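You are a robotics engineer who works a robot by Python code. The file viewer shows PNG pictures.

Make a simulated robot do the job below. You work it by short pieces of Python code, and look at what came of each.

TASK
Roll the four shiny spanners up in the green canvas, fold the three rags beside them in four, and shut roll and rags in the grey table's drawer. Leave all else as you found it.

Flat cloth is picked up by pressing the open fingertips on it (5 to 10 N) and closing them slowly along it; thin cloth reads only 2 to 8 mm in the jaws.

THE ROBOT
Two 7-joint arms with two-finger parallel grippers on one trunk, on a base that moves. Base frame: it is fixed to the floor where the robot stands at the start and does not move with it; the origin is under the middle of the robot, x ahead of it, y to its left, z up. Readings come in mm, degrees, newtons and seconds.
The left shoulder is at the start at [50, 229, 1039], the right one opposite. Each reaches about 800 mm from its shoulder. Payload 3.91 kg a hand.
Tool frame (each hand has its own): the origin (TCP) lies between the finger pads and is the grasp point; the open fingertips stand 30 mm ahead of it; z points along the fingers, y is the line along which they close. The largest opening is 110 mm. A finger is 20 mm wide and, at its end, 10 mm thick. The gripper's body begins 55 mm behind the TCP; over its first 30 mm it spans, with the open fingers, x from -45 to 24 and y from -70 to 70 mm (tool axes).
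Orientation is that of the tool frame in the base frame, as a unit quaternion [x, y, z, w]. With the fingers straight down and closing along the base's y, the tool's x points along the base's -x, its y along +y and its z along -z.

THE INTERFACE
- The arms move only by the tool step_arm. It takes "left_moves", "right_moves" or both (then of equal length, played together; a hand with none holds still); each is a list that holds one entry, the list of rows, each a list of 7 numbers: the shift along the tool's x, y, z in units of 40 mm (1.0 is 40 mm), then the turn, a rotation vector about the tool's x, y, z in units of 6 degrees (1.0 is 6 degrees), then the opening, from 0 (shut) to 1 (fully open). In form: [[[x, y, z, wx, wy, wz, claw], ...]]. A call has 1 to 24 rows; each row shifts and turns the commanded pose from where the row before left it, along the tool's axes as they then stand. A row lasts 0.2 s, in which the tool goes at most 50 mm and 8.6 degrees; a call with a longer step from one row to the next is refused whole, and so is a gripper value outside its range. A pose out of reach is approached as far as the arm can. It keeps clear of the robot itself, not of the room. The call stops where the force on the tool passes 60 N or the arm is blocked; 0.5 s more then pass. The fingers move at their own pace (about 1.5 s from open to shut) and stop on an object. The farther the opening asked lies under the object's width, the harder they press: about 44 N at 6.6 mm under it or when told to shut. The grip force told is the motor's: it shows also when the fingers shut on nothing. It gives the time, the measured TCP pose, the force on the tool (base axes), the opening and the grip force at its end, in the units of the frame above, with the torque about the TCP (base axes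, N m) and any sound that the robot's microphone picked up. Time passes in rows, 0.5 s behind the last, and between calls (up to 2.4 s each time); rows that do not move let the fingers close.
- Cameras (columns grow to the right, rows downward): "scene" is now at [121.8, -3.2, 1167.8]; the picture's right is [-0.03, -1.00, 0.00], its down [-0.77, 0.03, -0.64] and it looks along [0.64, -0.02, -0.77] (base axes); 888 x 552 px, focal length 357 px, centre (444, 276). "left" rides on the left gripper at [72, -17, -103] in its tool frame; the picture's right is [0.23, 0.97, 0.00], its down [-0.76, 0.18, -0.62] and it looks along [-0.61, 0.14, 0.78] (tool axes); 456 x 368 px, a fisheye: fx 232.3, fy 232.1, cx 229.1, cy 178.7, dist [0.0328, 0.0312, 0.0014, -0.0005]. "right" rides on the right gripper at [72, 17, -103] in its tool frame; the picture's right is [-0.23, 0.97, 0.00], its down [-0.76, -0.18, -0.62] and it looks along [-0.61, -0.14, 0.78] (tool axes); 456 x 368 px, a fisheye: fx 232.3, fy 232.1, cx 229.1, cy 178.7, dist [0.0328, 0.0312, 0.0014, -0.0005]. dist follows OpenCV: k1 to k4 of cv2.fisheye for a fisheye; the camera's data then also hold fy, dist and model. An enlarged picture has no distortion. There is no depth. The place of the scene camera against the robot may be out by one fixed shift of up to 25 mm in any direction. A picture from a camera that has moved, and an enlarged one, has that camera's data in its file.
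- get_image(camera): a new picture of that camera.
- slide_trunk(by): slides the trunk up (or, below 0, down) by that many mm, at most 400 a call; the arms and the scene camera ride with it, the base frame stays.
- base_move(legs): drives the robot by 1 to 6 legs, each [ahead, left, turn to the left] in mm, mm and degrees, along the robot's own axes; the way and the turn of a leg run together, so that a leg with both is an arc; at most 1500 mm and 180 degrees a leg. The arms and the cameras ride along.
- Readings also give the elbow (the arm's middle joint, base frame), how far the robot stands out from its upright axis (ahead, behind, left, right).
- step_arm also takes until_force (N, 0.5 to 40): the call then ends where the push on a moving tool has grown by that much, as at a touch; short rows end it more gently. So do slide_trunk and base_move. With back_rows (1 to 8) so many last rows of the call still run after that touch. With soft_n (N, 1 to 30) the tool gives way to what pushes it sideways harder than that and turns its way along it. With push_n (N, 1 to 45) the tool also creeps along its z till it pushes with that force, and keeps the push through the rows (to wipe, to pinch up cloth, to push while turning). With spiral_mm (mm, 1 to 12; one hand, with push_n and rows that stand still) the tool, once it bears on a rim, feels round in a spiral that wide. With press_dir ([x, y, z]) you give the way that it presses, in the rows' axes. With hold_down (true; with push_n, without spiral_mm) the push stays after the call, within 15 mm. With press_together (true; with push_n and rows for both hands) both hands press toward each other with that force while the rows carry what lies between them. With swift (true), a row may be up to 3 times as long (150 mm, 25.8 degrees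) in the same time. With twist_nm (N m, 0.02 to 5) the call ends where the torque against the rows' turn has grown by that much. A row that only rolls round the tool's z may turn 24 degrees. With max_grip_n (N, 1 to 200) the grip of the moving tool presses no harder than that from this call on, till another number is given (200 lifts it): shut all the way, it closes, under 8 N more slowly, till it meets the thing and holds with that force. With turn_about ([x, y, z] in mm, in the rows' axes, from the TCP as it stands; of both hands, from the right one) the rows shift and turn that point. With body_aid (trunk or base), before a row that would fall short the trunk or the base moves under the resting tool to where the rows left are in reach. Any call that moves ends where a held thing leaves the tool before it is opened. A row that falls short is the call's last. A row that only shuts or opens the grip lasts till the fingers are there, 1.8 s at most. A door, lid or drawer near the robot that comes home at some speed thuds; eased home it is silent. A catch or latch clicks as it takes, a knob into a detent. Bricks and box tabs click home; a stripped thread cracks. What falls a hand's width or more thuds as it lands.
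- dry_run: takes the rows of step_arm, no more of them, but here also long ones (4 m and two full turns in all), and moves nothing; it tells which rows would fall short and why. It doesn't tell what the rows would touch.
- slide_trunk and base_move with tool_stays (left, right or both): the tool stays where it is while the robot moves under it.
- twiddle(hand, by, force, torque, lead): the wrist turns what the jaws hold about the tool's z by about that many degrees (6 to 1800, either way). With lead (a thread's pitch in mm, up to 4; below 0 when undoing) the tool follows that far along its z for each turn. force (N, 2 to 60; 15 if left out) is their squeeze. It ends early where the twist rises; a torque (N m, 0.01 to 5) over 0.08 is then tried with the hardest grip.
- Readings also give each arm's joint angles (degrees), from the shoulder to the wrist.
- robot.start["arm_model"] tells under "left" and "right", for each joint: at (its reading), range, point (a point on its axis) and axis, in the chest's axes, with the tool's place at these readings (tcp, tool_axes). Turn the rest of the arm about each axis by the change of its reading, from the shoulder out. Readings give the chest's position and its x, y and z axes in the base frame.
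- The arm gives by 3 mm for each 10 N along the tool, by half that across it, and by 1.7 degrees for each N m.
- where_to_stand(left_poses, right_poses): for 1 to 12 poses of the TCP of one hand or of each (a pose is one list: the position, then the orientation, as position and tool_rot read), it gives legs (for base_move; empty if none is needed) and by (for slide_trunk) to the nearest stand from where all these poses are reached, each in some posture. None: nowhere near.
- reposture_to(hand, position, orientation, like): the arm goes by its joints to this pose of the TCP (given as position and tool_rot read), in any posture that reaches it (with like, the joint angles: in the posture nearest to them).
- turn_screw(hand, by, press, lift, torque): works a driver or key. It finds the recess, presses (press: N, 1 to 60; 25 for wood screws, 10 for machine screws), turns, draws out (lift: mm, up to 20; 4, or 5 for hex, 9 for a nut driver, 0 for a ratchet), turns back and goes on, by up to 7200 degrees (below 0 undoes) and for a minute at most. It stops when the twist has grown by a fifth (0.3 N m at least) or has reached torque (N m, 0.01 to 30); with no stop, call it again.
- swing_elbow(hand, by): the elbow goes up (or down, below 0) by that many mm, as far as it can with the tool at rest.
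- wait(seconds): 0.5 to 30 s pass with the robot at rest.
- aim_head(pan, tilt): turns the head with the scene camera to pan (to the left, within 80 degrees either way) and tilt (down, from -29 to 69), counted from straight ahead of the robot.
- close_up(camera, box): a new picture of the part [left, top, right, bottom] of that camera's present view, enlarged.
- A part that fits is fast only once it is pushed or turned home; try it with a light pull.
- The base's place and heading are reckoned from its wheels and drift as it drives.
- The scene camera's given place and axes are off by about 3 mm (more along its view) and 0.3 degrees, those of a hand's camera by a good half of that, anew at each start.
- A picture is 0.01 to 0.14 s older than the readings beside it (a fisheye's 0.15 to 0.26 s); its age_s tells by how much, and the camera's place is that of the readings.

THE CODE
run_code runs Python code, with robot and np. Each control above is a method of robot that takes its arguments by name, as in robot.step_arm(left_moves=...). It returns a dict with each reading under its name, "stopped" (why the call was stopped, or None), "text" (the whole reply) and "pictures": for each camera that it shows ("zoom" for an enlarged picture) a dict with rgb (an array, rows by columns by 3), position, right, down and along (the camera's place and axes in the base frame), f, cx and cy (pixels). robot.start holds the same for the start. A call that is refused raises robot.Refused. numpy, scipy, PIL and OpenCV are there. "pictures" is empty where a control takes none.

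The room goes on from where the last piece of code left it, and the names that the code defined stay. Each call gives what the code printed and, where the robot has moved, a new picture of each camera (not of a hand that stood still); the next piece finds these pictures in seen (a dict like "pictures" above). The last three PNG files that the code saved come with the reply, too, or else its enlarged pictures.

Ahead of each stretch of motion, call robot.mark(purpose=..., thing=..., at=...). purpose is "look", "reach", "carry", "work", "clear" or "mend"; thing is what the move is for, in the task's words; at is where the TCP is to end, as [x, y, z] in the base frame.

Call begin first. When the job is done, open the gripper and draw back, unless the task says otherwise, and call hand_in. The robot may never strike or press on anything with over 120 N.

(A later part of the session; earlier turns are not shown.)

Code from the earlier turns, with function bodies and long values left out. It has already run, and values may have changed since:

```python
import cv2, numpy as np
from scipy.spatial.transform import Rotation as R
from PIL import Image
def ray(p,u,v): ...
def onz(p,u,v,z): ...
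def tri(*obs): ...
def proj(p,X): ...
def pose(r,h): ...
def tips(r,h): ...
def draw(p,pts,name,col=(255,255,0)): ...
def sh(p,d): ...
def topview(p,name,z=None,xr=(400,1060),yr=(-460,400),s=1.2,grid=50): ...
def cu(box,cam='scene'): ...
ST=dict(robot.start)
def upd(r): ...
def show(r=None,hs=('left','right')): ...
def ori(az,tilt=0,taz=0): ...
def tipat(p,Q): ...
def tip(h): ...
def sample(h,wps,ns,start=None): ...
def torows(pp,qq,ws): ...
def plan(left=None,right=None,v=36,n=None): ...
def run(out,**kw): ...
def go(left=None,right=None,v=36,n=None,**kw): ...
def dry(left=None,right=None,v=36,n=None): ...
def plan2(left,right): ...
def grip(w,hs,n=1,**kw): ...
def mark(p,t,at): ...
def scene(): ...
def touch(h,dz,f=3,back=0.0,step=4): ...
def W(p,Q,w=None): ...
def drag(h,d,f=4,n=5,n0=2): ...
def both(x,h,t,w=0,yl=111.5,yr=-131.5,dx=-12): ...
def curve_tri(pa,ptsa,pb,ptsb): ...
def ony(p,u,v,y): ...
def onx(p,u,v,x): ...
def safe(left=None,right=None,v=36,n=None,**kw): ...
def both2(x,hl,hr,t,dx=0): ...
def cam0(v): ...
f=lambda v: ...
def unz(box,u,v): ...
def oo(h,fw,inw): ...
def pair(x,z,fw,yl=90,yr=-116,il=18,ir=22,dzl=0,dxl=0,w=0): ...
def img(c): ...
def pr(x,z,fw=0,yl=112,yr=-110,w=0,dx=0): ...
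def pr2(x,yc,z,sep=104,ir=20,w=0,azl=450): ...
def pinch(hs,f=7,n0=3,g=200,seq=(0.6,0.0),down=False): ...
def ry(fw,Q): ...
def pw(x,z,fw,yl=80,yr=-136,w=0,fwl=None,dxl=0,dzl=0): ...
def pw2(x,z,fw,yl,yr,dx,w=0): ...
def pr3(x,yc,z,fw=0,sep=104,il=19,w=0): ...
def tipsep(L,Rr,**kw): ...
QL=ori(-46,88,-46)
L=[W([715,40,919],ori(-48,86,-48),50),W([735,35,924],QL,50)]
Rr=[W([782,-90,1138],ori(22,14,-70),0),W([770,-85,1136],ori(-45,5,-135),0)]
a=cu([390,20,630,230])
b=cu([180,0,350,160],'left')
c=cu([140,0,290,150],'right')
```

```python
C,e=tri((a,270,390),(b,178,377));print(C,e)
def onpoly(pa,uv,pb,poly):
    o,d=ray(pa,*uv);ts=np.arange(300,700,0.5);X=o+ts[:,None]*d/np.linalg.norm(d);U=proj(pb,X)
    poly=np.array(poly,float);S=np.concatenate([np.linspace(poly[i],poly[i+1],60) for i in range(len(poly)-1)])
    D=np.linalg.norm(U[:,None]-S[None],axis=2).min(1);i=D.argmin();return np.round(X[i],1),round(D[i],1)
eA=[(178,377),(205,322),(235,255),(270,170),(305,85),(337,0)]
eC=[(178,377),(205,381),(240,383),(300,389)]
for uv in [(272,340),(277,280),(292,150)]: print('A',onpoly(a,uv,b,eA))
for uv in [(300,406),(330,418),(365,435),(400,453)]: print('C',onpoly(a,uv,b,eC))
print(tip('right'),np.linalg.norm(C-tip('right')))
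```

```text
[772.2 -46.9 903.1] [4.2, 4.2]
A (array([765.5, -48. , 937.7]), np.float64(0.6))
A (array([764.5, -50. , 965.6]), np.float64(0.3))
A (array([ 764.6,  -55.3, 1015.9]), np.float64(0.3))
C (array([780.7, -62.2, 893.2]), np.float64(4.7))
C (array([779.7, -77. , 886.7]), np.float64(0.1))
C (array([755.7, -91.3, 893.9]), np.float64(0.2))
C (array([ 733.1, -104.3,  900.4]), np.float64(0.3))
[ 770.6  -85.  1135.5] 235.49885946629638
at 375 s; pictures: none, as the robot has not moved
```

```python
a=cu([425,125,545,215]);b=cu([228,70,328,160],'left')
def enh(p,g=0.6): return Image.fromarray((255*(p['rgb']/255.)**g).astype(np.uint8))
enh(a).save('a.png');enh(b).resize((912,912),Image.BICUBIC).save('b.png')
```

```text
at 375 s; pictures: a.png, b.png
```

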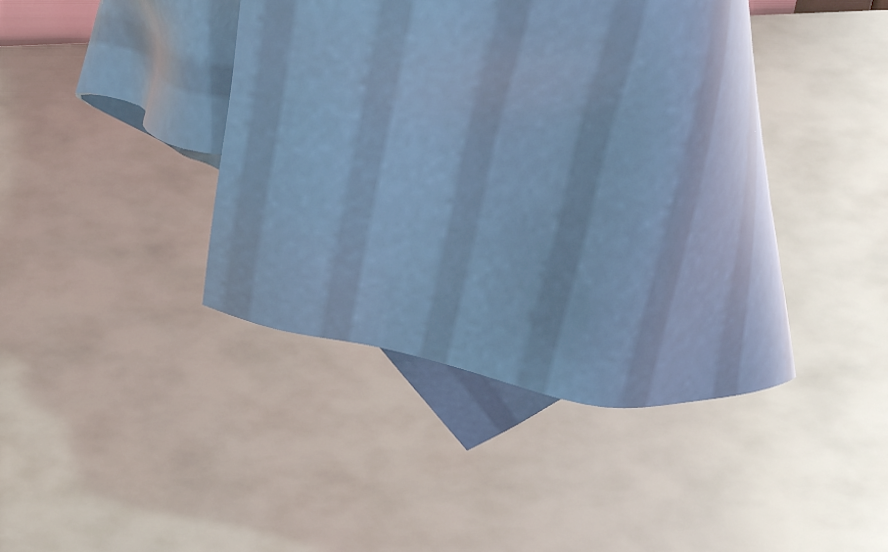

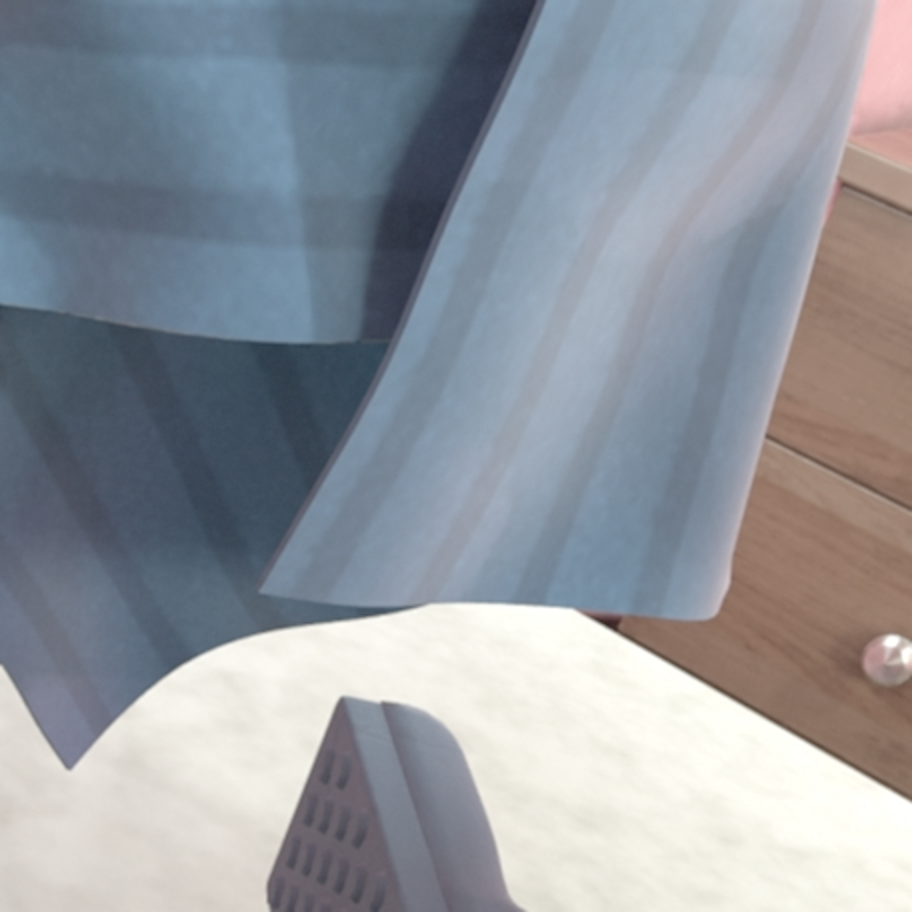

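```python
for ua,ub in [((203,304),(259,594)),((236,316),(310,598)),((335,339),(420,604)),((433,359),(525,604)),((532,391),(650,615))]:
    print(tri((a,*ua),(b,ub[0]/2,ub[1]/2)))
print('bottom',tri((a,467,450),(b,35,384.5)))
print('A',onpoly(a,(222,150),b,np.array([(259,594),(330,470),(390,340),(460,180),(540,0)])/2),onpoly(a,(239,0),b,np.array([(259,594),(330,470),(390,340),(460,180),(540,0)])/2))
print('inner',tri((a,143,125),(b,315/2,343/2)),onpoly(a,(205,152),b,np.array([(0,305),(200,337),(315,343),(388,340)])/2))
```

```text
(array([766.1, -49.3, 901.1]), [1.9, 1.9])
(array([762.6, -55.8, 900.8]), [1.7, 1.7])
(array([757.3, -75.3, 898.6]), [1.7, 1.7])
(array([751.6, -94.3, 897.5]), [1.7, 1.7])
(array([ 741. , -112.6,  897.4]), [1.6, 1.6])
bottom (array([ 832.7, -118.7,  810.8]), [1.7, 1.7])
A (array([761.8, -52.7, 939.7]), np.float64(0.4)) (array([760.9, -55.4, 969.1]), np.float64(0.5))
inner (array([764.9, -38.1, 938. ]), [4.5, 4.5]) (array([792.2, -50.8, 921.1]), np.float64(0.3))
at 375 s; pictures: none, as the robot has not moved
```

```python
L=[W([757,-5,916],ori(-82,88,-82),38),W([761,-72,913],ori(-88,88,-88),38)]
mark('reach','blue rag',L[-1][0])
r=safe(L,None,v=18)
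print(tip('left'),tip('right'))
a=cu([380,90,590,230]);b=cu([140,50,330,220],'left')
enh(a).save('a.png');enh(b).resize((684,684),Image.BICUBIC).save('b.png')
```

```text
t 377.6 stopped None
  left [760.5 -42.9 913.3] z [0.03, -1.0, -0.03] x [-0.0, -0.03, 1.0] F [ 0.8 -0.6 -0.5] w 38.4 g 0.1 q [96, 33, -121, 90, -142, -42, 49]
  > left joints allow a turn about the tool's z of: [230.0, -130.0]
[761.5 -72.9 912.3] [ 770.7  -84.5 1135.3]
at 379 s; pictures: scene, left, a.png, b.png
```

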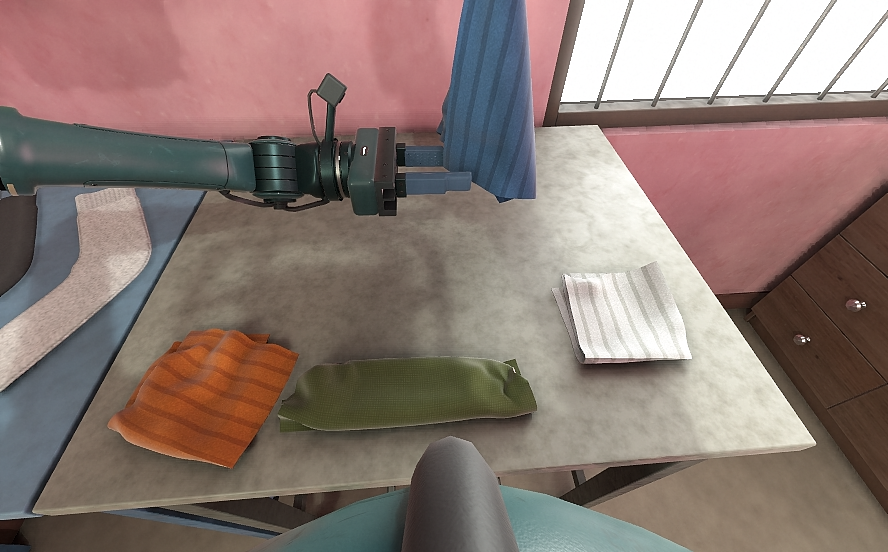

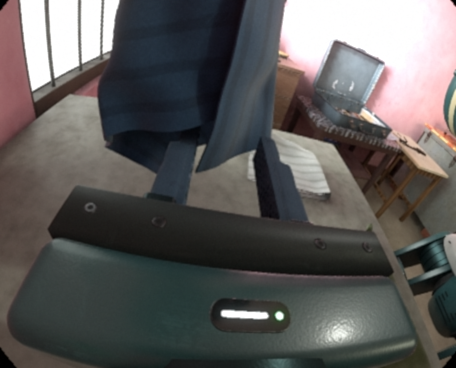

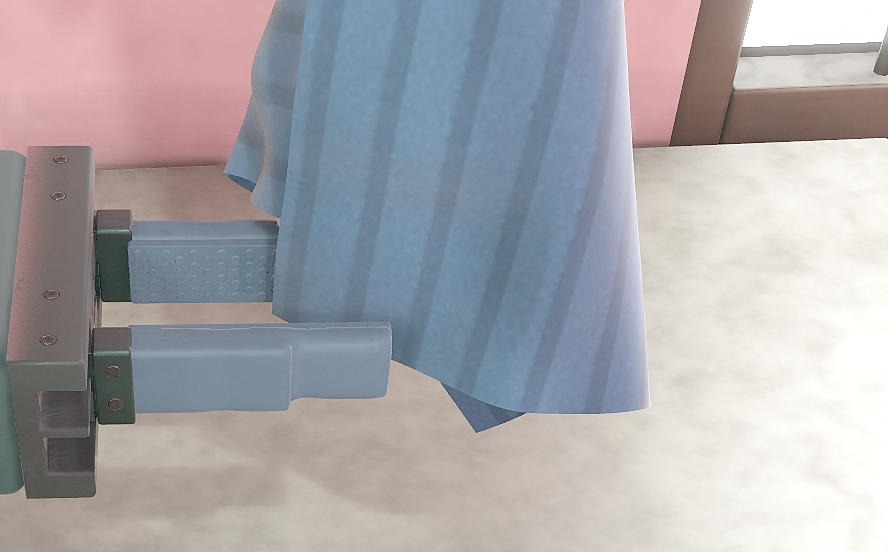

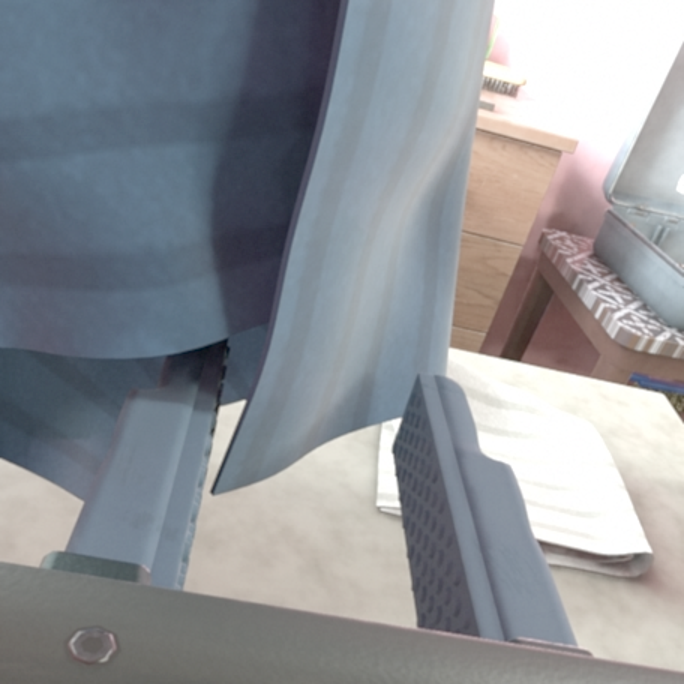

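```python
grip(0,['left'])
a=cu([380,90,590,230]);b=cu([140,50,330,220],'left')
enh(a).save('a.png');enh(b).resize((684,684),Image.BICUBIC).save('b.png')
print(tip('left'),tip('right'),np.linalg.norm(tip('left')-tip('right')))
```

```text
t 379.7 stopped None
  left [760.4 -42.8 913.8] z [0.04, -1.0, -0.03] x [-0.0, -0.04, 1.0] F [ 1.1 -0.3 -0.8] w 1.9 g 43.9 q [96, 34, -121, 90, -142, -42, 49]
  > left joints allow a turn about the tool's z of: [230.0, -130.0]
[761.5 -72.8 912.8] [ 770.8  -84.7 1135.3] 223.0765864020311
at 381 s; pictures: scene, left, a.png, b.png
```

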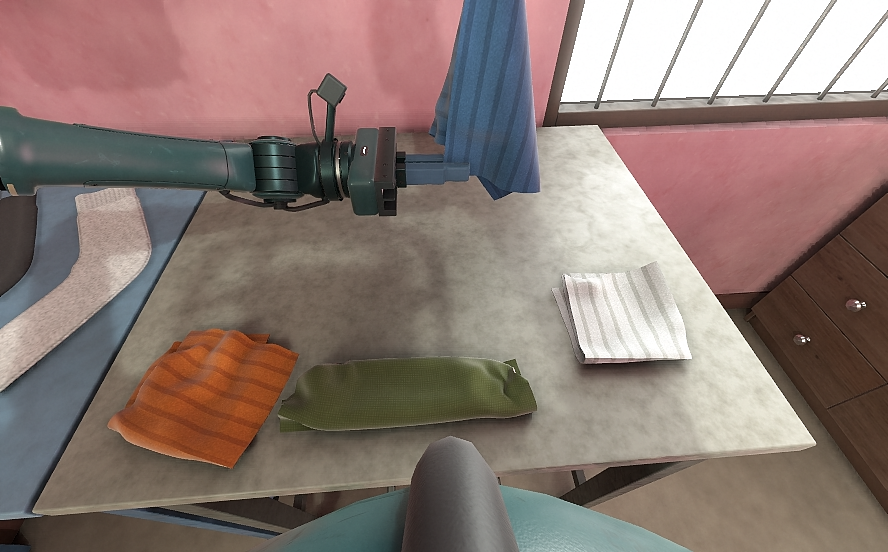

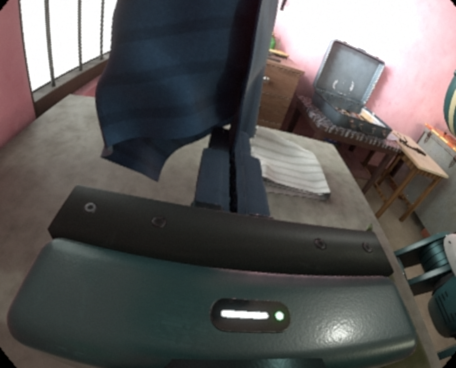

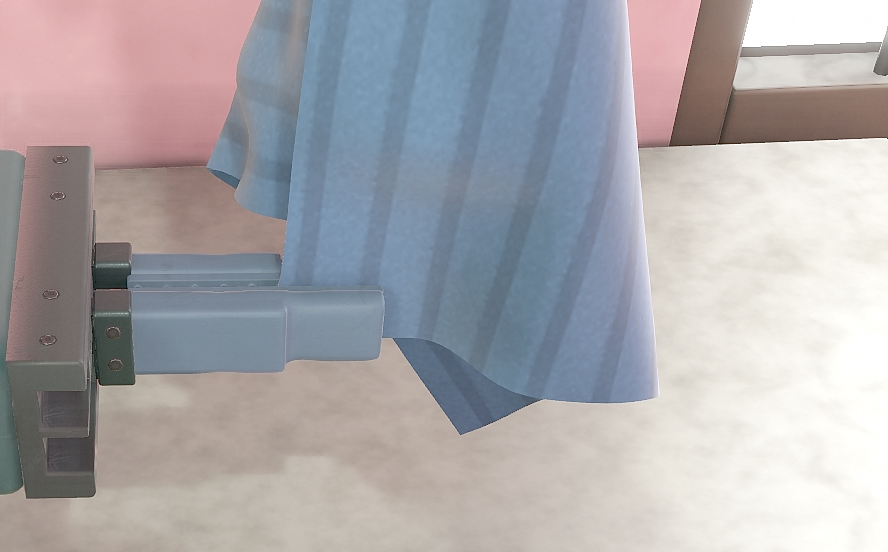

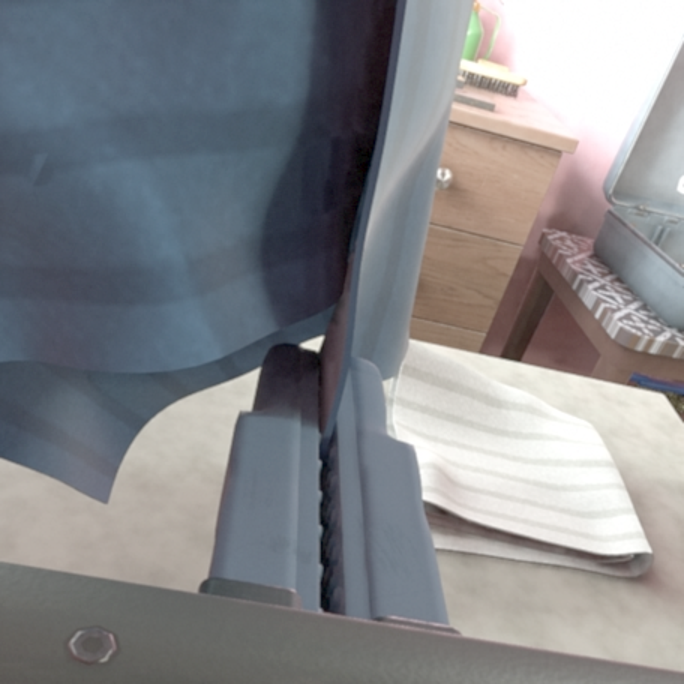

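```python
def rz(a,Q): return R.from_euler('z',a,degrees=True)*Q
L=[W([742,-6,968],ori(270,60,-90),0),W([700,55,1013],ry(6,ori(270,30,-90)),0),W([634,85,1040],ry(12,ori(270,0,-90)),0)]
Rr=[W([748,-114,1156],ori(-65,24,105),0),W([700,-135,1122],ori(-85,48,90),0),W([634,-135,1053],rz(-12,ori(270,70,90)),0)]
res=tipsep(L,Rr,v=26)
dry(L,Rr,v=26)
```

```text
[220. 216. 216. 217. 217. 217. 219. 219. 216. 214. 215. 217. 220.]
13 rows: left hand would fall short: row 5, 6, 7, 8, 9, 10, 11, 12, 13 (row 5: joint 3, 5 at its end (1 is at the shoulder); short by 7.0 mm and 2.0 degrees; another posture of the arm reaches the last pose; with body_aid the robot looks for a place from which the rows are in reach)
at 382 s; pictures: scene
```

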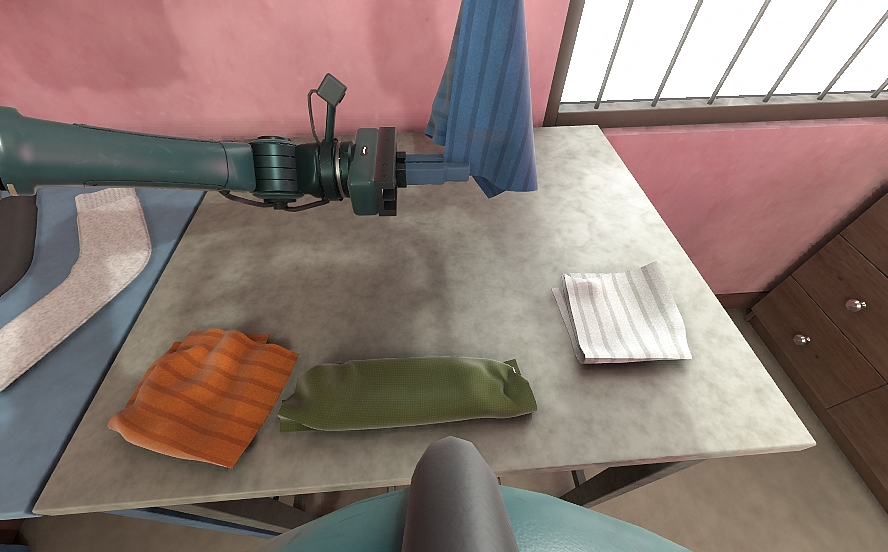

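```python
def dryt(left=None,right=None,v=36,n=None):
    out=plan(left,right,v,n);N=len(next(iter(out.values())))
    if N>24: out=plan2(left,right)
    return N,robot.dry_run(**{h+'_moves':[rows] for h,rows in out.items()})['text']
for a1,t1,a2,t2,ta2 in [(-50,80,-50,45,-35),(-40,82,-45,45,-25),(-30,85,-40,50,-15),(-45,88,-35,60,-25)]:
    L=[W([742,-6,968],ori(a1,t1,a1),0),W([700,55,1013],ori(a2,t2,ta2),0),W([634,85,1040],ry(12,ori(270,0,-90)),0)]
    print(a1,t1,a2,t2,dryt(L,Rr,v=26))
```

```text
-50 80 -50 45 (17, 'every row is in reach')
-40 82 -45 45 (18, 'every row is in reach')
-30 85 -40 50 (20, 'left hand would fall short: row 19, 20 (row 19: joint 6, 7 at its end (1 is at the shoulder); short by 6.0 mm and 8.0 degrees; another posture of the arm reaches the last pose; with body_aid the robot looks for a place from which the rows are in reach)')
-45 88 -35 60 (20, 'every row is in reach')
at 382 s; pictures: scene
```

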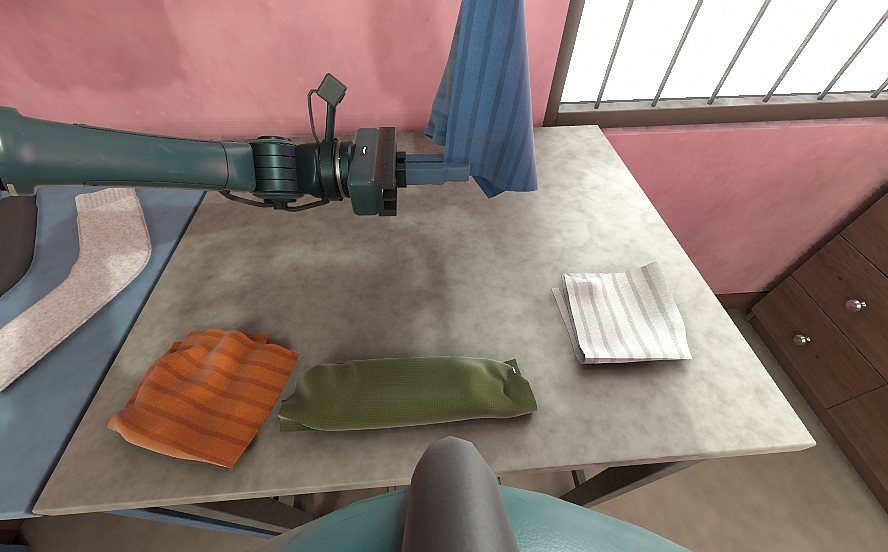

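```python
def pb(x,z,fw,tr=70,yaw=-12,roll=0,yl=85,yr=-135,dz=13,dx=0,w=0):
    return W([x,yl,z],ry(fw,ori(270)),w),W([x+dx,yr,z+dz],rz(yaw,ori(270+roll,tr,90)),w)
later=[pb(800,870,0,yaw=-20,dx=8,dz=10),pb(915,835,20,tr=62,yaw=-30,dx=12,dz=10),pb(730,800,40,tr=46,yaw=0,roll=80,dx=-10,dz=0)]
for a1,t1,a2,t2,ta2 in [(-50,80,-50,45,-35),(-40,82,-45,45,-25),(-45,88,-35,60,-25)]:
    L=[W([742,-8,970],ori(a1,t1,a1),0),W([700,53,1014],ori(a2,t2,ta2),0),W([634,85,1040],ry(12,ori(270,0,-90)),0)]
    print(a1,t1,a2,t2,dryt(L+[w[0] for w in later],Rr+[w[1] for w in later],v=26))
```

```text
-50 80 -50 45 (45, 'every row is in reach')
-40 82 -45 45 (46, 'every row is in reach')
-45 88 -35 60 (48, 'every row is in reach')
at 382 s; pictures: scene
```

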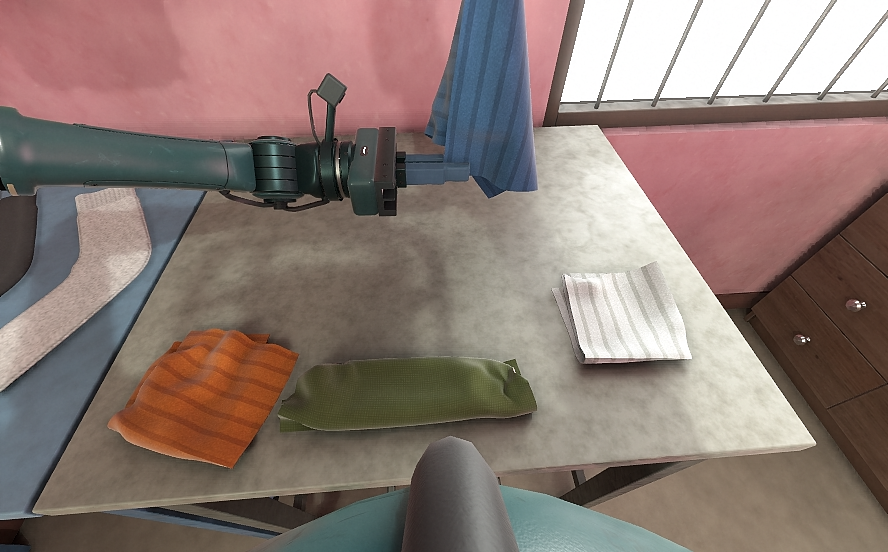

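```python
L=[W([742,-8,970],ori(-48,80,-48),0),W([700,53,1014],ori(-50,45,-33),0),W([634,85,1040],ry(12,ori(270,0,-90)),0)]
res=tipsep(L,Rr,v=26)
mark('work','blue rag',L[-1][0])
r=safe(L,Rr,v=26)
print(tip('left'),tip('right'))
```

```text
[219. 216. 214. 214. 214. 215. 214. 214. 216. 217. 215. 213. 212. 213.
 215. 217. 220.]
t 386.2 stopped None
  left [ 627.9   85.  1070.3] z [0.2, -0.0, -0.98] x [-0.0, -1.0, -0.0] F [-0.3 -1.7 -0.2] w 1.9 g 44.1 q [117, 37, -76, 113, -70, 106, -10]
  right [ 628.5 -162.7 1063.1] z [0.19, 0.92, -0.34] x [-0.07, -0.34, -0.94] F [-1.7  0.7  0.2] w 1.9 g 44.2 q [142, 73, -127, 128, -22, 35, 126]
  > left joints allow a turn about the tool's z of: [160.0, -190.0]
  > right joints allow a turn about the tool's z of: [60.0, -320.0]
[ 634.    85.  1040.9] [ 634.3 -135.1 1052.8]
at 387 s; pictures: scene, right, left
```

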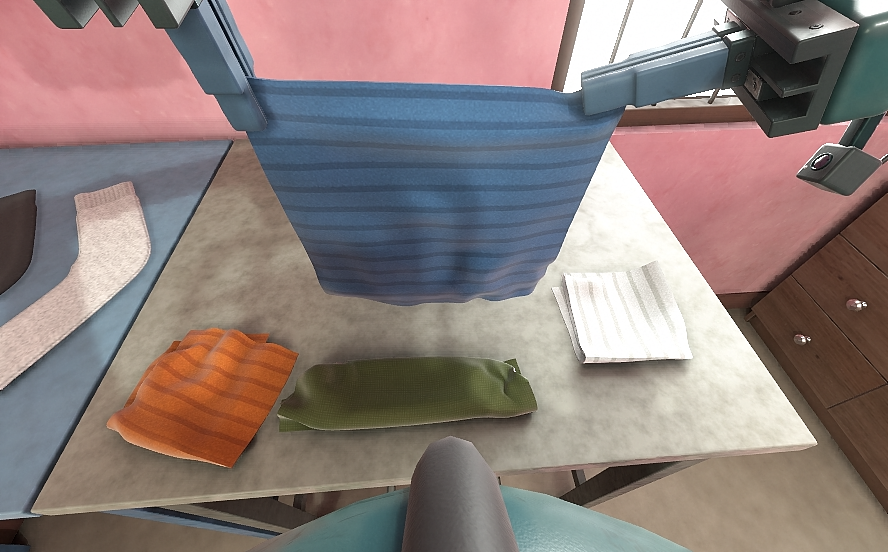

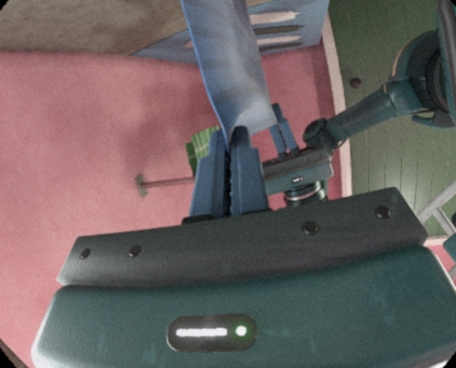

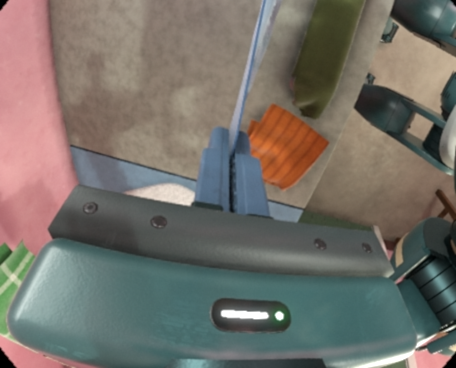

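```python
wp=[pb(648,1008,10,dz=12),pb(722,940,6,yaw=-15,dx=3,dz=12),pb(803,868,0,tr=68,yaw=-20,dx=7,dz=10),pb(868,842,8,tr=64,yaw=-25,dx=9,dz=8),pb(915,835,20,tr=62,yaw=-30,dx=10,dz=8)]
L=[w[0] for w in wp];Rr=[w[1] for w in wp]
res=tipsep(L,Rr,v=24)
mark('work','blue rag',L[-1][0])
r=safe(L,Rr,v=24)
print(tip('left'),tip('right'))
s0=scene();topview([s0],'t.png',z=783,xr=(560,1060),yr=(-300,250),s=1.8)
```

```text
[220. 220. 220. 220. 220. 220. 220. 220. 220. 220. 220. 220. 220. 220.
 220. 220. 220.]
t 391.3 stopped None
  left [905.3  85.7 863.9] z [0.35, 0.0, -0.94] x [0.0, -1.0, -0.0] F [ 0.1 -0.8 -0.2] w 1.9 g 43.9 q [93, 20, -95, 64, -100, 74, -44]
  right [ 911.1 -158.7  856.8] z [0.44, 0.76, -0.47] x [-0.24, -0.4, -0.88] F [-1.7 -0.4  0. ] w 1.9 g 44.4 q [95, 35, -117, 69, -8, 27, 98]
  > left joints allow a turn about the tool's z of: [120.0, -220.0]
  > right joints allow a turn about the tool's z of: [100.0, -300.0]
[915.7  85.7 835.8] [ 924.4 -135.8  842.7]
at 392 s; pictures: scene, right, left, t.png
```

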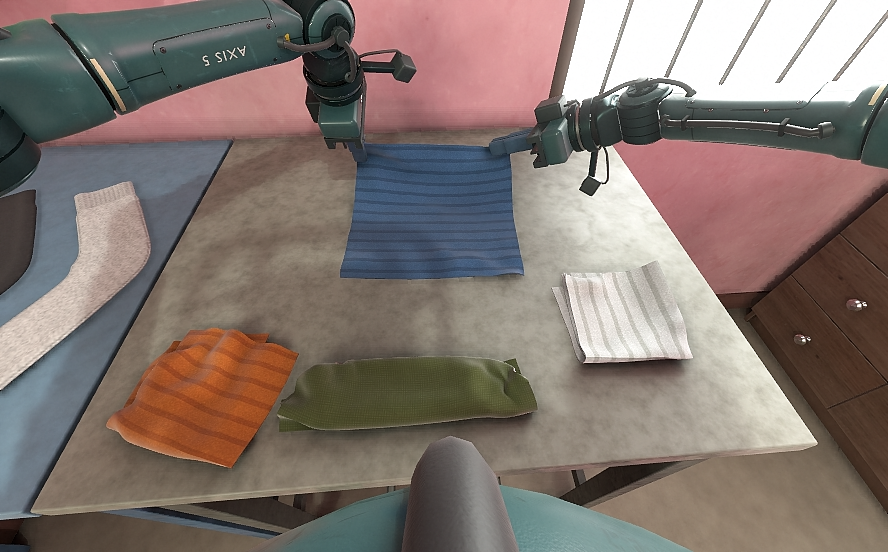

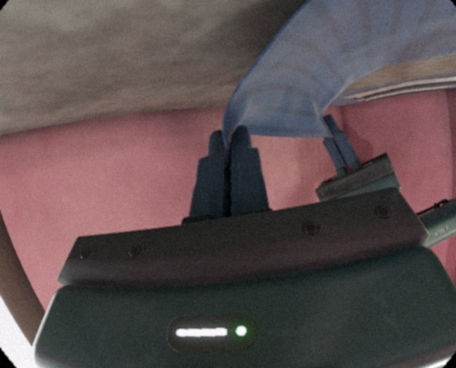

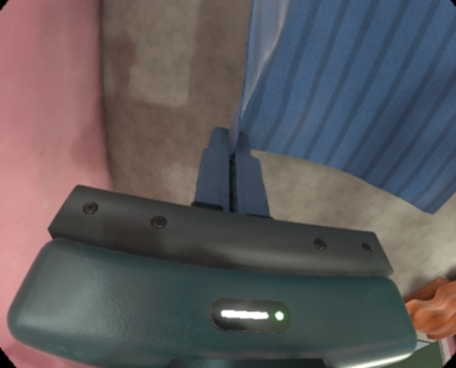

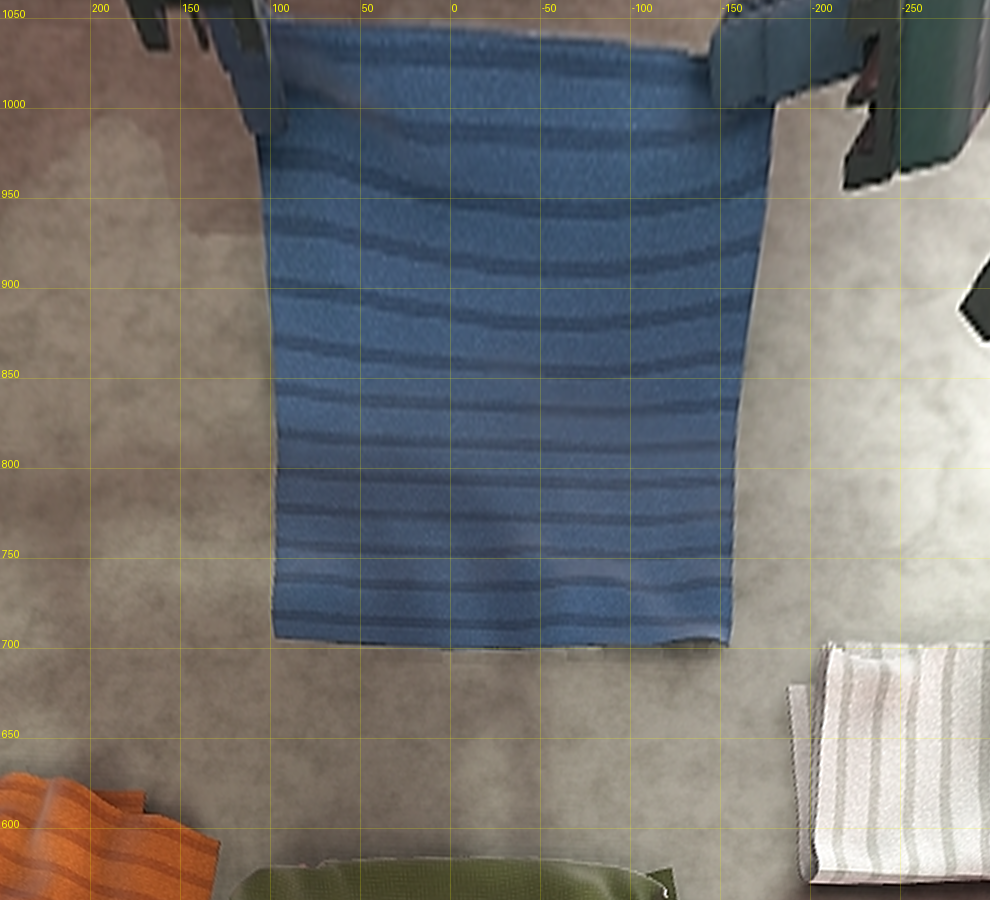

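```python
def lowest(h,res_rows):
    P,Q=pose(ST,h);o=[]
    cam=np.array([72,17 if h=='right' else -17,-103.])
    pts=[(x,y,z) for x in(-45,24) for y in(-70,70) for z in(-55,-85)]+[tuple(cam+np.array(d)) for d in[(a_,b_,c_) for a_ in(-18,22) for b_ in(-22,22) for c_ in(-25,12)]]
    for r_ in res_rows:
        P=P+Q.apply(np.array(r_[:3])*40);Q=Q*R.from_rotvec(np.radians(np.array(r_[3:6])*6));X=P+Q.apply(np.array(pts,float));i=X[:,2].argmin();o.append(np.round(X[i]).astype(int).tolist())
    return o
wp=[pb(885,860,22,tr=62,yaw=-26,roll=8,dx=4,dz=12,yl=86,yr=-134),pb(835,868,27,tr=58,yaw=-18,roll=30,dx=-4,dz=12,yl=86,yr=-133),pb(783,847,33,tr=52,yaw=-10,roll=55,dx=-9,dz=9,yl=87,yr=-132),pb(743,818,38,tr=45,yaw=-4,roll=76,dx=-11,dz=5,yl=87,yr=-131),pb(726,799,40,tr=42,yaw=0,roll=84,dx=-12,dz=2,yl=87,yr=-131)]
L=[w[0] for w in wp];Rr=[w[1] for w in wp]
res=tipsep(L,Rr,v=20)
print(lowest('right',plan(L,Rr,20)['right']))
print(dryt(L,Rr,v=20))
```

```text
[221. 221. 220. 220. 220. 220. 219. 219. 219. 219. 219. 219. 219. 218.
 218. 218. 218.]
[[812, -251, 824], [806, -256, 834], [799, -260, 842], [798, -268, 846], [797, -275, 850], [796, -281, 854], [795, -286, 859], [797, -289, 861], [799, -290, 861], [737, -233, 859], [735, -238, 852], [732, -240, 847], [731, -242, 842], [731, -243, 836], [731, -243, 831], [729, -243, 822], [731, -241, 816]]
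(17, 'every row is in reach')
at 392 s; pictures: scene
```

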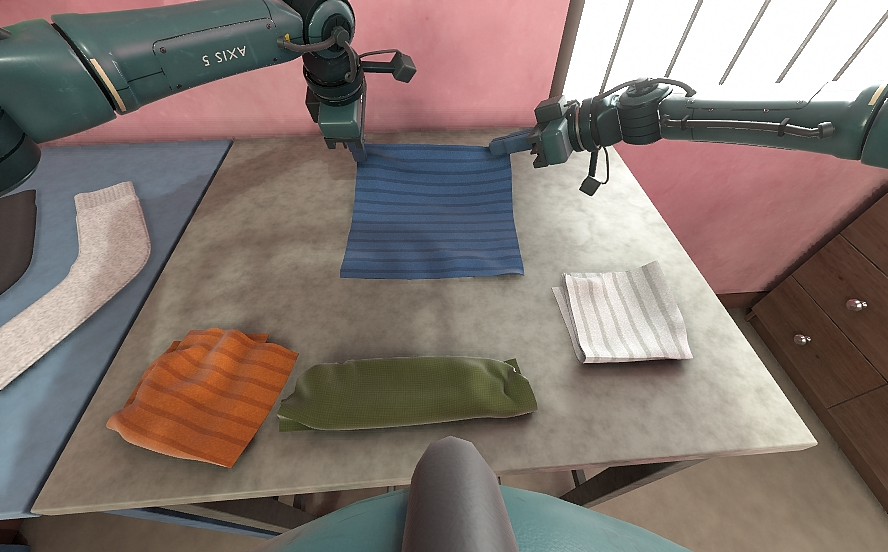

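```python
mark('work','blue rag',L[-1][0])
r=safe(L,Rr,v=20)
print(tip('left'),tip('right'))
a=cu([290,160,590,320]);Image.fromarray(a['rgb']).save('a.png')
```

```text
t 395.6 stopped None
  left [705.8  86.4 822. ] z [0.64, -0.0, -0.77] x [0.0, -1.0, 0.0] F [ 0.2 -1.  -0.6] w 1.9 g 43.7 q [89, 41, -104, 128, -140, 81, 6]
  right [ 714.  -150.6  823.7] z [-0.0, 0.67, -0.74] x [0.99, -0.07, -0.07] F [-0.9 -0.5  0.2] w 1.9 g 43.8 q [101, 49, -118, 103, -49, 41, 35]
  > left joints allow a turn about the tool's z of: [210.0, -200.0]
  > right joints allow a turn about the tool's z of: [160.0, -220.0]
[725.1  86.4 799. ] [ 713.9 -130.6  801.4]
at 396 s; pictures: scene, right, left, a.png
```

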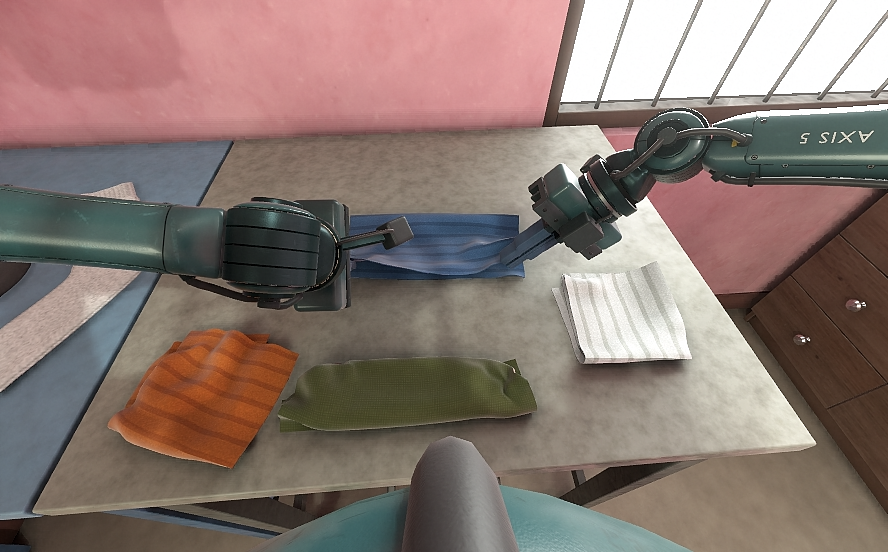

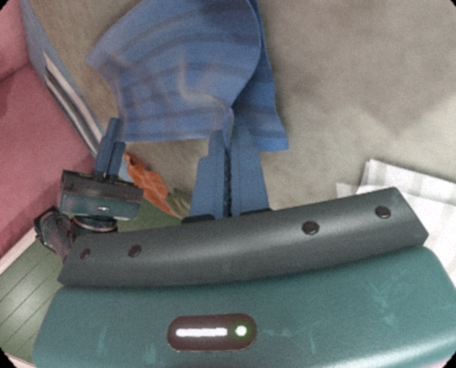

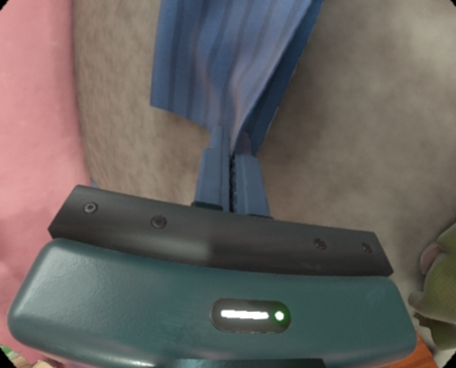

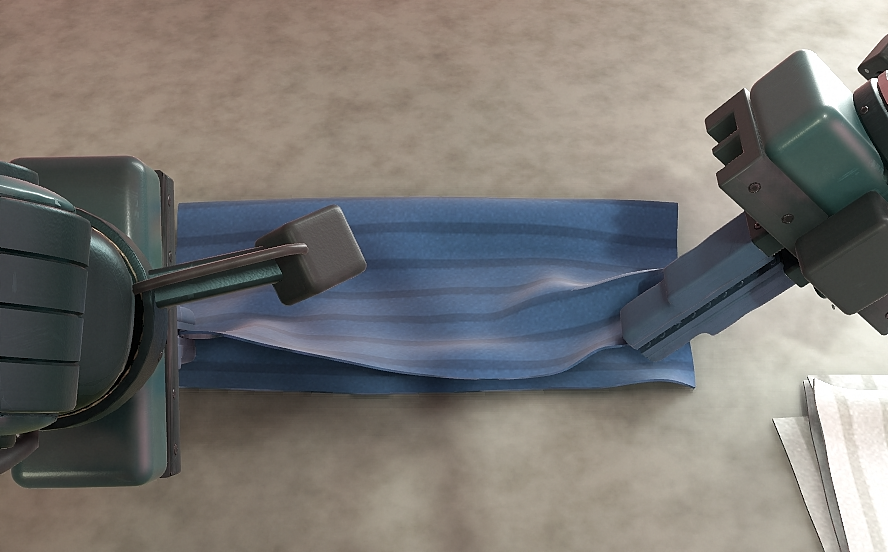

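```python
mark('clear','blue rag',(700,86,830))
grip(14,['left','right'])
Pl,Ql=pose(ST,'left');Pr,Qr=pose(ST,'right')
L=[(Pl-Ql.apply([0,0,36])+[-3,0,0],Ql,14),W([715,115,900],ry(22,ori(270,18,-90)),50),W([770,135,935],ori(270,48,-90),50)]
Rr=[(Pr-Qr.apply([0,0,42])+[0,-3,0],Qr,14),W([760,-110,875],ori(356,22,80),50),W([818,-28,845],ori(0,4,0),50)]
mark('reach','blue rag',Rr[-1][0])
r=safe(L,Rr,v=[18,32,30])
s0=scene();topview([s0],'t.png',z=785,xr=(640,900),yr=(-230,180),s=2.4)
```

```text
t 396.3 stopped None
  left [706.1  86.4 822.7] z [0.64, -0.0, -0.77] x [0.0, -1.0, 0.0] F [ 0.5 -1.  -0.5] w 13.9 g 0.1 q [89, 41, -104, 128, -140, 81, 6]
  right [ 714.6 -150.6  823.8] z [-0.0, 0.67, -0.74] x [0.99, -0.07, -0.07] F [-0.6 -0.5  0.2] w 13.9 g 0.1 q [101, 49, -118, 103, -49, 41, 35]
  > left joints allow a turn about the tool's z of: [210.0, -200.0]
  > right joints allow a turn about the tool's z of: [160.0, -220.0]
t 399.1 stopped None
  left [770.9 158.1 955.1] z [-0.0, -0.75, -0.67] x [-0.0, -0.67, 0.75] F [ 0.  -0.8 -0.3] w 49.9 g 0.0 q [89, 55, -81, 86, -49, 74, -62]
  right [816.6 -28.5 875.2] z [0.07, -0.0, -1.0] x [1.0, -0.0, 0.07] F [-0.2  0.1  0.1] w 49.9 g 0.0 q [111, -1, -123, 61, -57, 72, 51]
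  > left joints allow a turn about the tool's z of: [110.0, -260.0]
  > right joints allow a turn about the tool's z of: [130.0, -220.0]
at 399 s; pictures: scene, right, left, t.png
```

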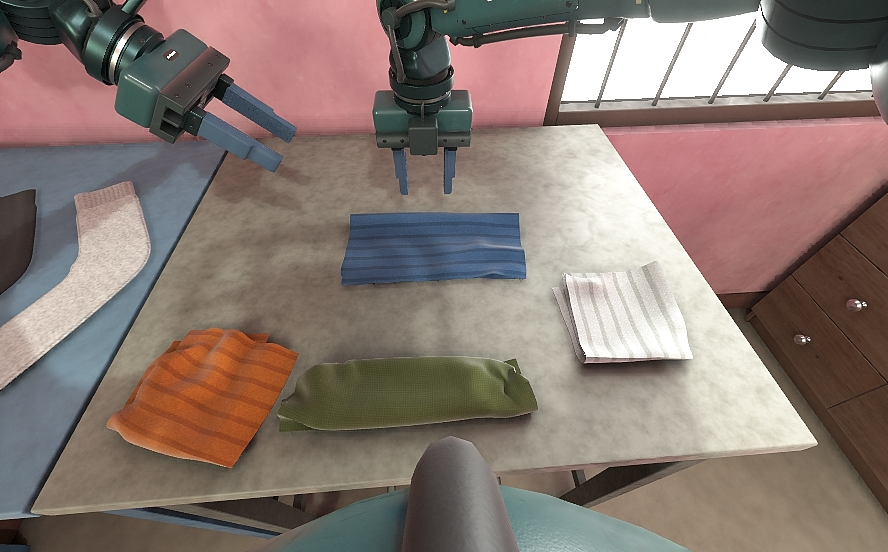

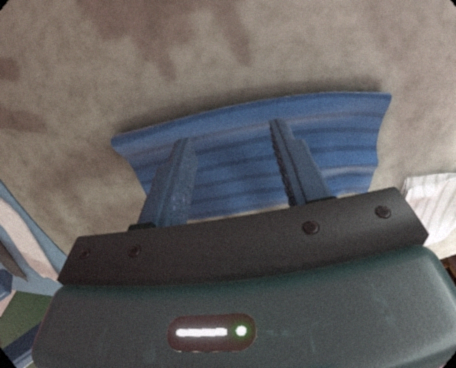

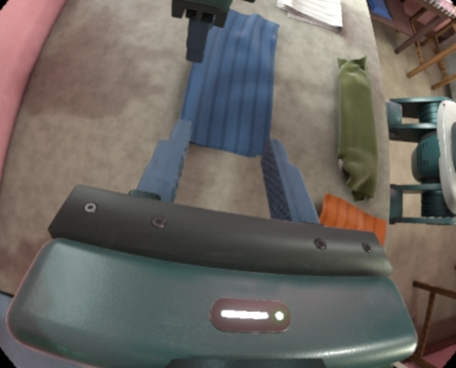

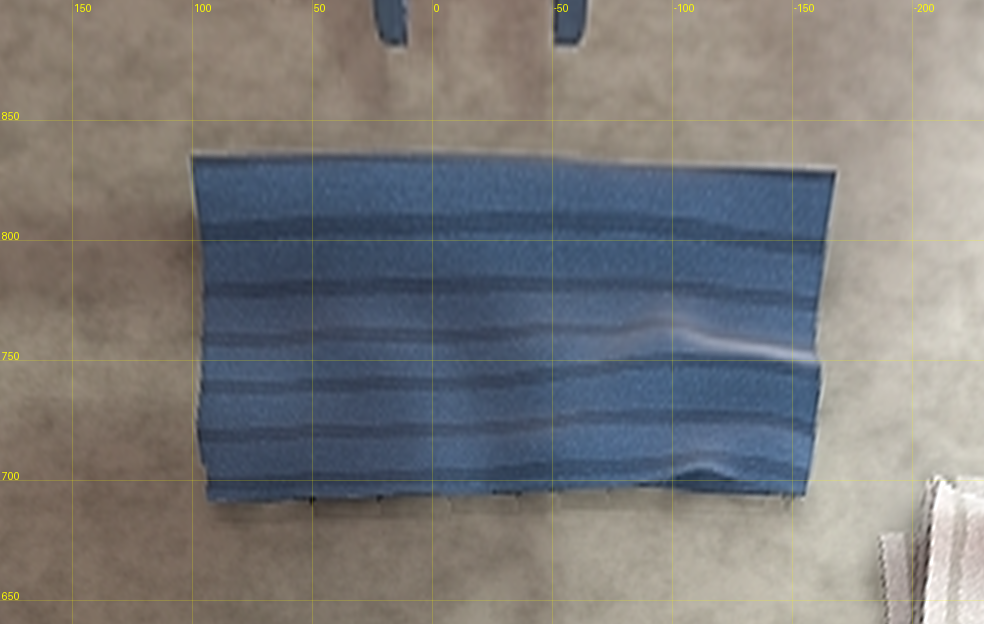

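```python
pR=img('right');s0=scene()
A1=tri((s0,350,214),(pR,111.5,140));A2=tri((s0,519.5,213),(pR,391,94));print(A1,A2)
print(onz(pR,111.5,140,790),onz(pR,391,94,790),onz(pR,245,103,790), onz(s0,350,214,790),onz(s0,519.5,213,790))
```

```text
(array([823.8,  94.2, 791.3]), [3.7, 3.7]) (array([ 816. , -169.9,  798.4]), [4.9, 4.9])
[823.3  90.6 790. ] [ 813.  -181.7  790. ] [825.6 -43.5 790. ] [828.3  98.4 790. ] [ 821.8 -167.9  790. ]
at 399 s; pictures: none, as the robot has not moved
```

```python
mark('reach','blue rag',(814,-41,813))
go(None,[W([815,-41,797],ori(-1,4,0),50)],v=20)
touch('right',20,f=3,step=4)
mark('work','blue rag',(814,-41,812))
pinch(['right'],f=7)
a=cu([330,160,540,300]);Image.fromarray(a['rgb']).save('a.png')
```

```text
t 400.0 stopped None
  right [812.4 -41.1 827.1] z [0.07, 0.0, -1.0] x [1.0, -0.02, 0.07] F [-0.3  0.   0. ] w 49.9 g 0.0 q [107, 1, -126, 64, -60, 66, 54]
  > right joints allow a turn about the tool's z of: [130.0, -230.0]
t 401.4 stopped stopped in row 4 (right hand): the force on the tool changed by as much as was asked; the commanded pose now lies on the row's line, as far along as the tool got
  right [812.9 -41.6 817.1] z [0.07, 0.0, -1.0] x [1.0, -0.02, 0.07] F [-0.3 -0.1  1.1] w 49.9 g 0.0 q [106, 0, -126, 64, -61, 65, 54]
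  > right joints allow a turn about the tool's z of: [120.0, -230.0]
  > stopped in row 4 (right hand): the force on the tool changed by as much as was asked; the commanded pose now lies on the row's line, as far along as the tool got
t 408.6 stopped None
  right [813.2 -40.9 816.9] z [0.07, 0.01, -1.0] x [1.0, -0.02, 0.07] F [-1.1 -0.3  7.3] w 3.4 g 43.4 q [106, 1, -126, 64, -61, 65, 54]
  > right joints allow a turn about the tool's z of: [120.0, -230.0]
at 409 s; pictures: scene, right, a.png
```

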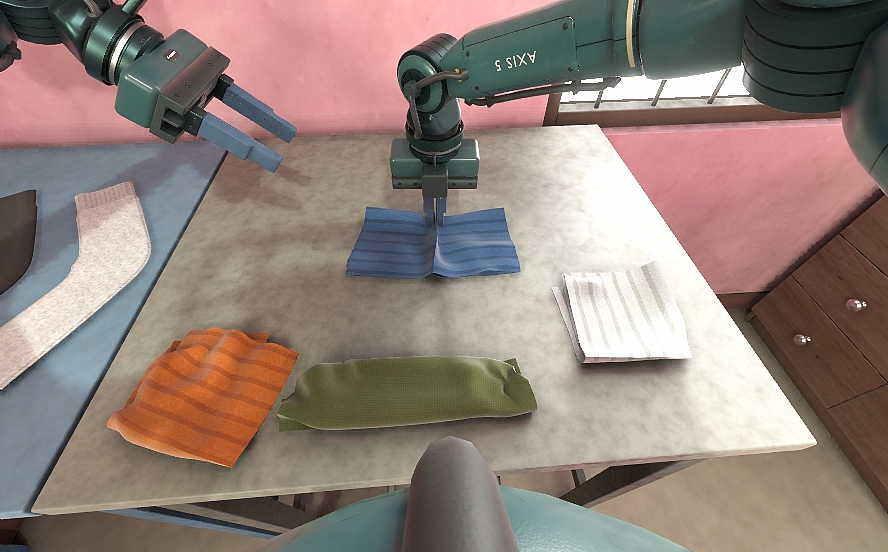

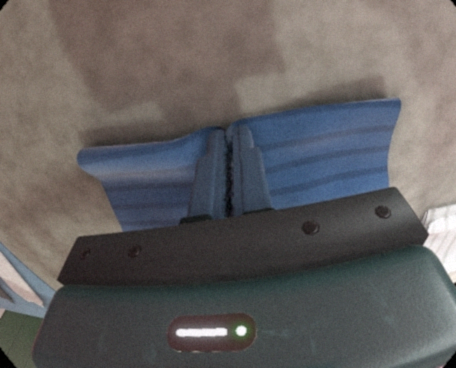

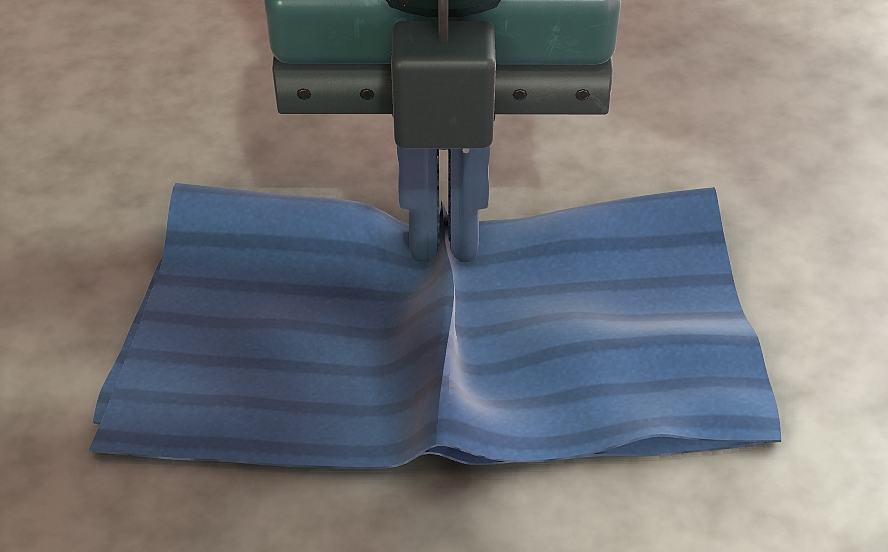

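```python
Rr=[W([812,-43,880],ori(-8,4,0),0),W([800,-52,960],ori(-45,3,0),0),W([790,-60,978],ori(-90,0,0),0)]
L=[W([775,128,930],ori(270,49,-90),50),W([782,118,925],ori(270,50,-90),50),W([788,108,920],ori(270,50,-90),50)]
mark('work','blue rag',Rr[-1][0])
r=safe(L,Rr,v=26)
a=cu([330,50,570,260]);enh(a,0.7).save('a.png')
b=cu([130,10,340,200],'left');enh(b,0.7).resize((684,684),Image.BICUBIC).save('b.png')
```

```text
t 412.0 stopped None
  left [788.5 131.1 939.3] z [-0.0, -0.77, -0.64] x [-0.0, -0.64, 0.77] F [ 0.3 -0.8 -0.5] w 49.9 g 0.1 q [87, 50, -81, 82, -49, 71, -63]
  right [ 790.3  -59.1 1004. ] z [-0.0, -0.0, -1.0] x [-0.0, -1.0, 0.0] F [-0.2 -0.2 -0.2] w 3.4 g 44.1 q [127, 1, -127, 61, -40, 84, 134]
  > left joints allow a turn about the tool's z of: [110.0, -260.0]
  > right joints allow a turn about the tool's z of: [40.0, -310.0]
at 413 s; pictures: scene, right, left, a.png, b.png
```

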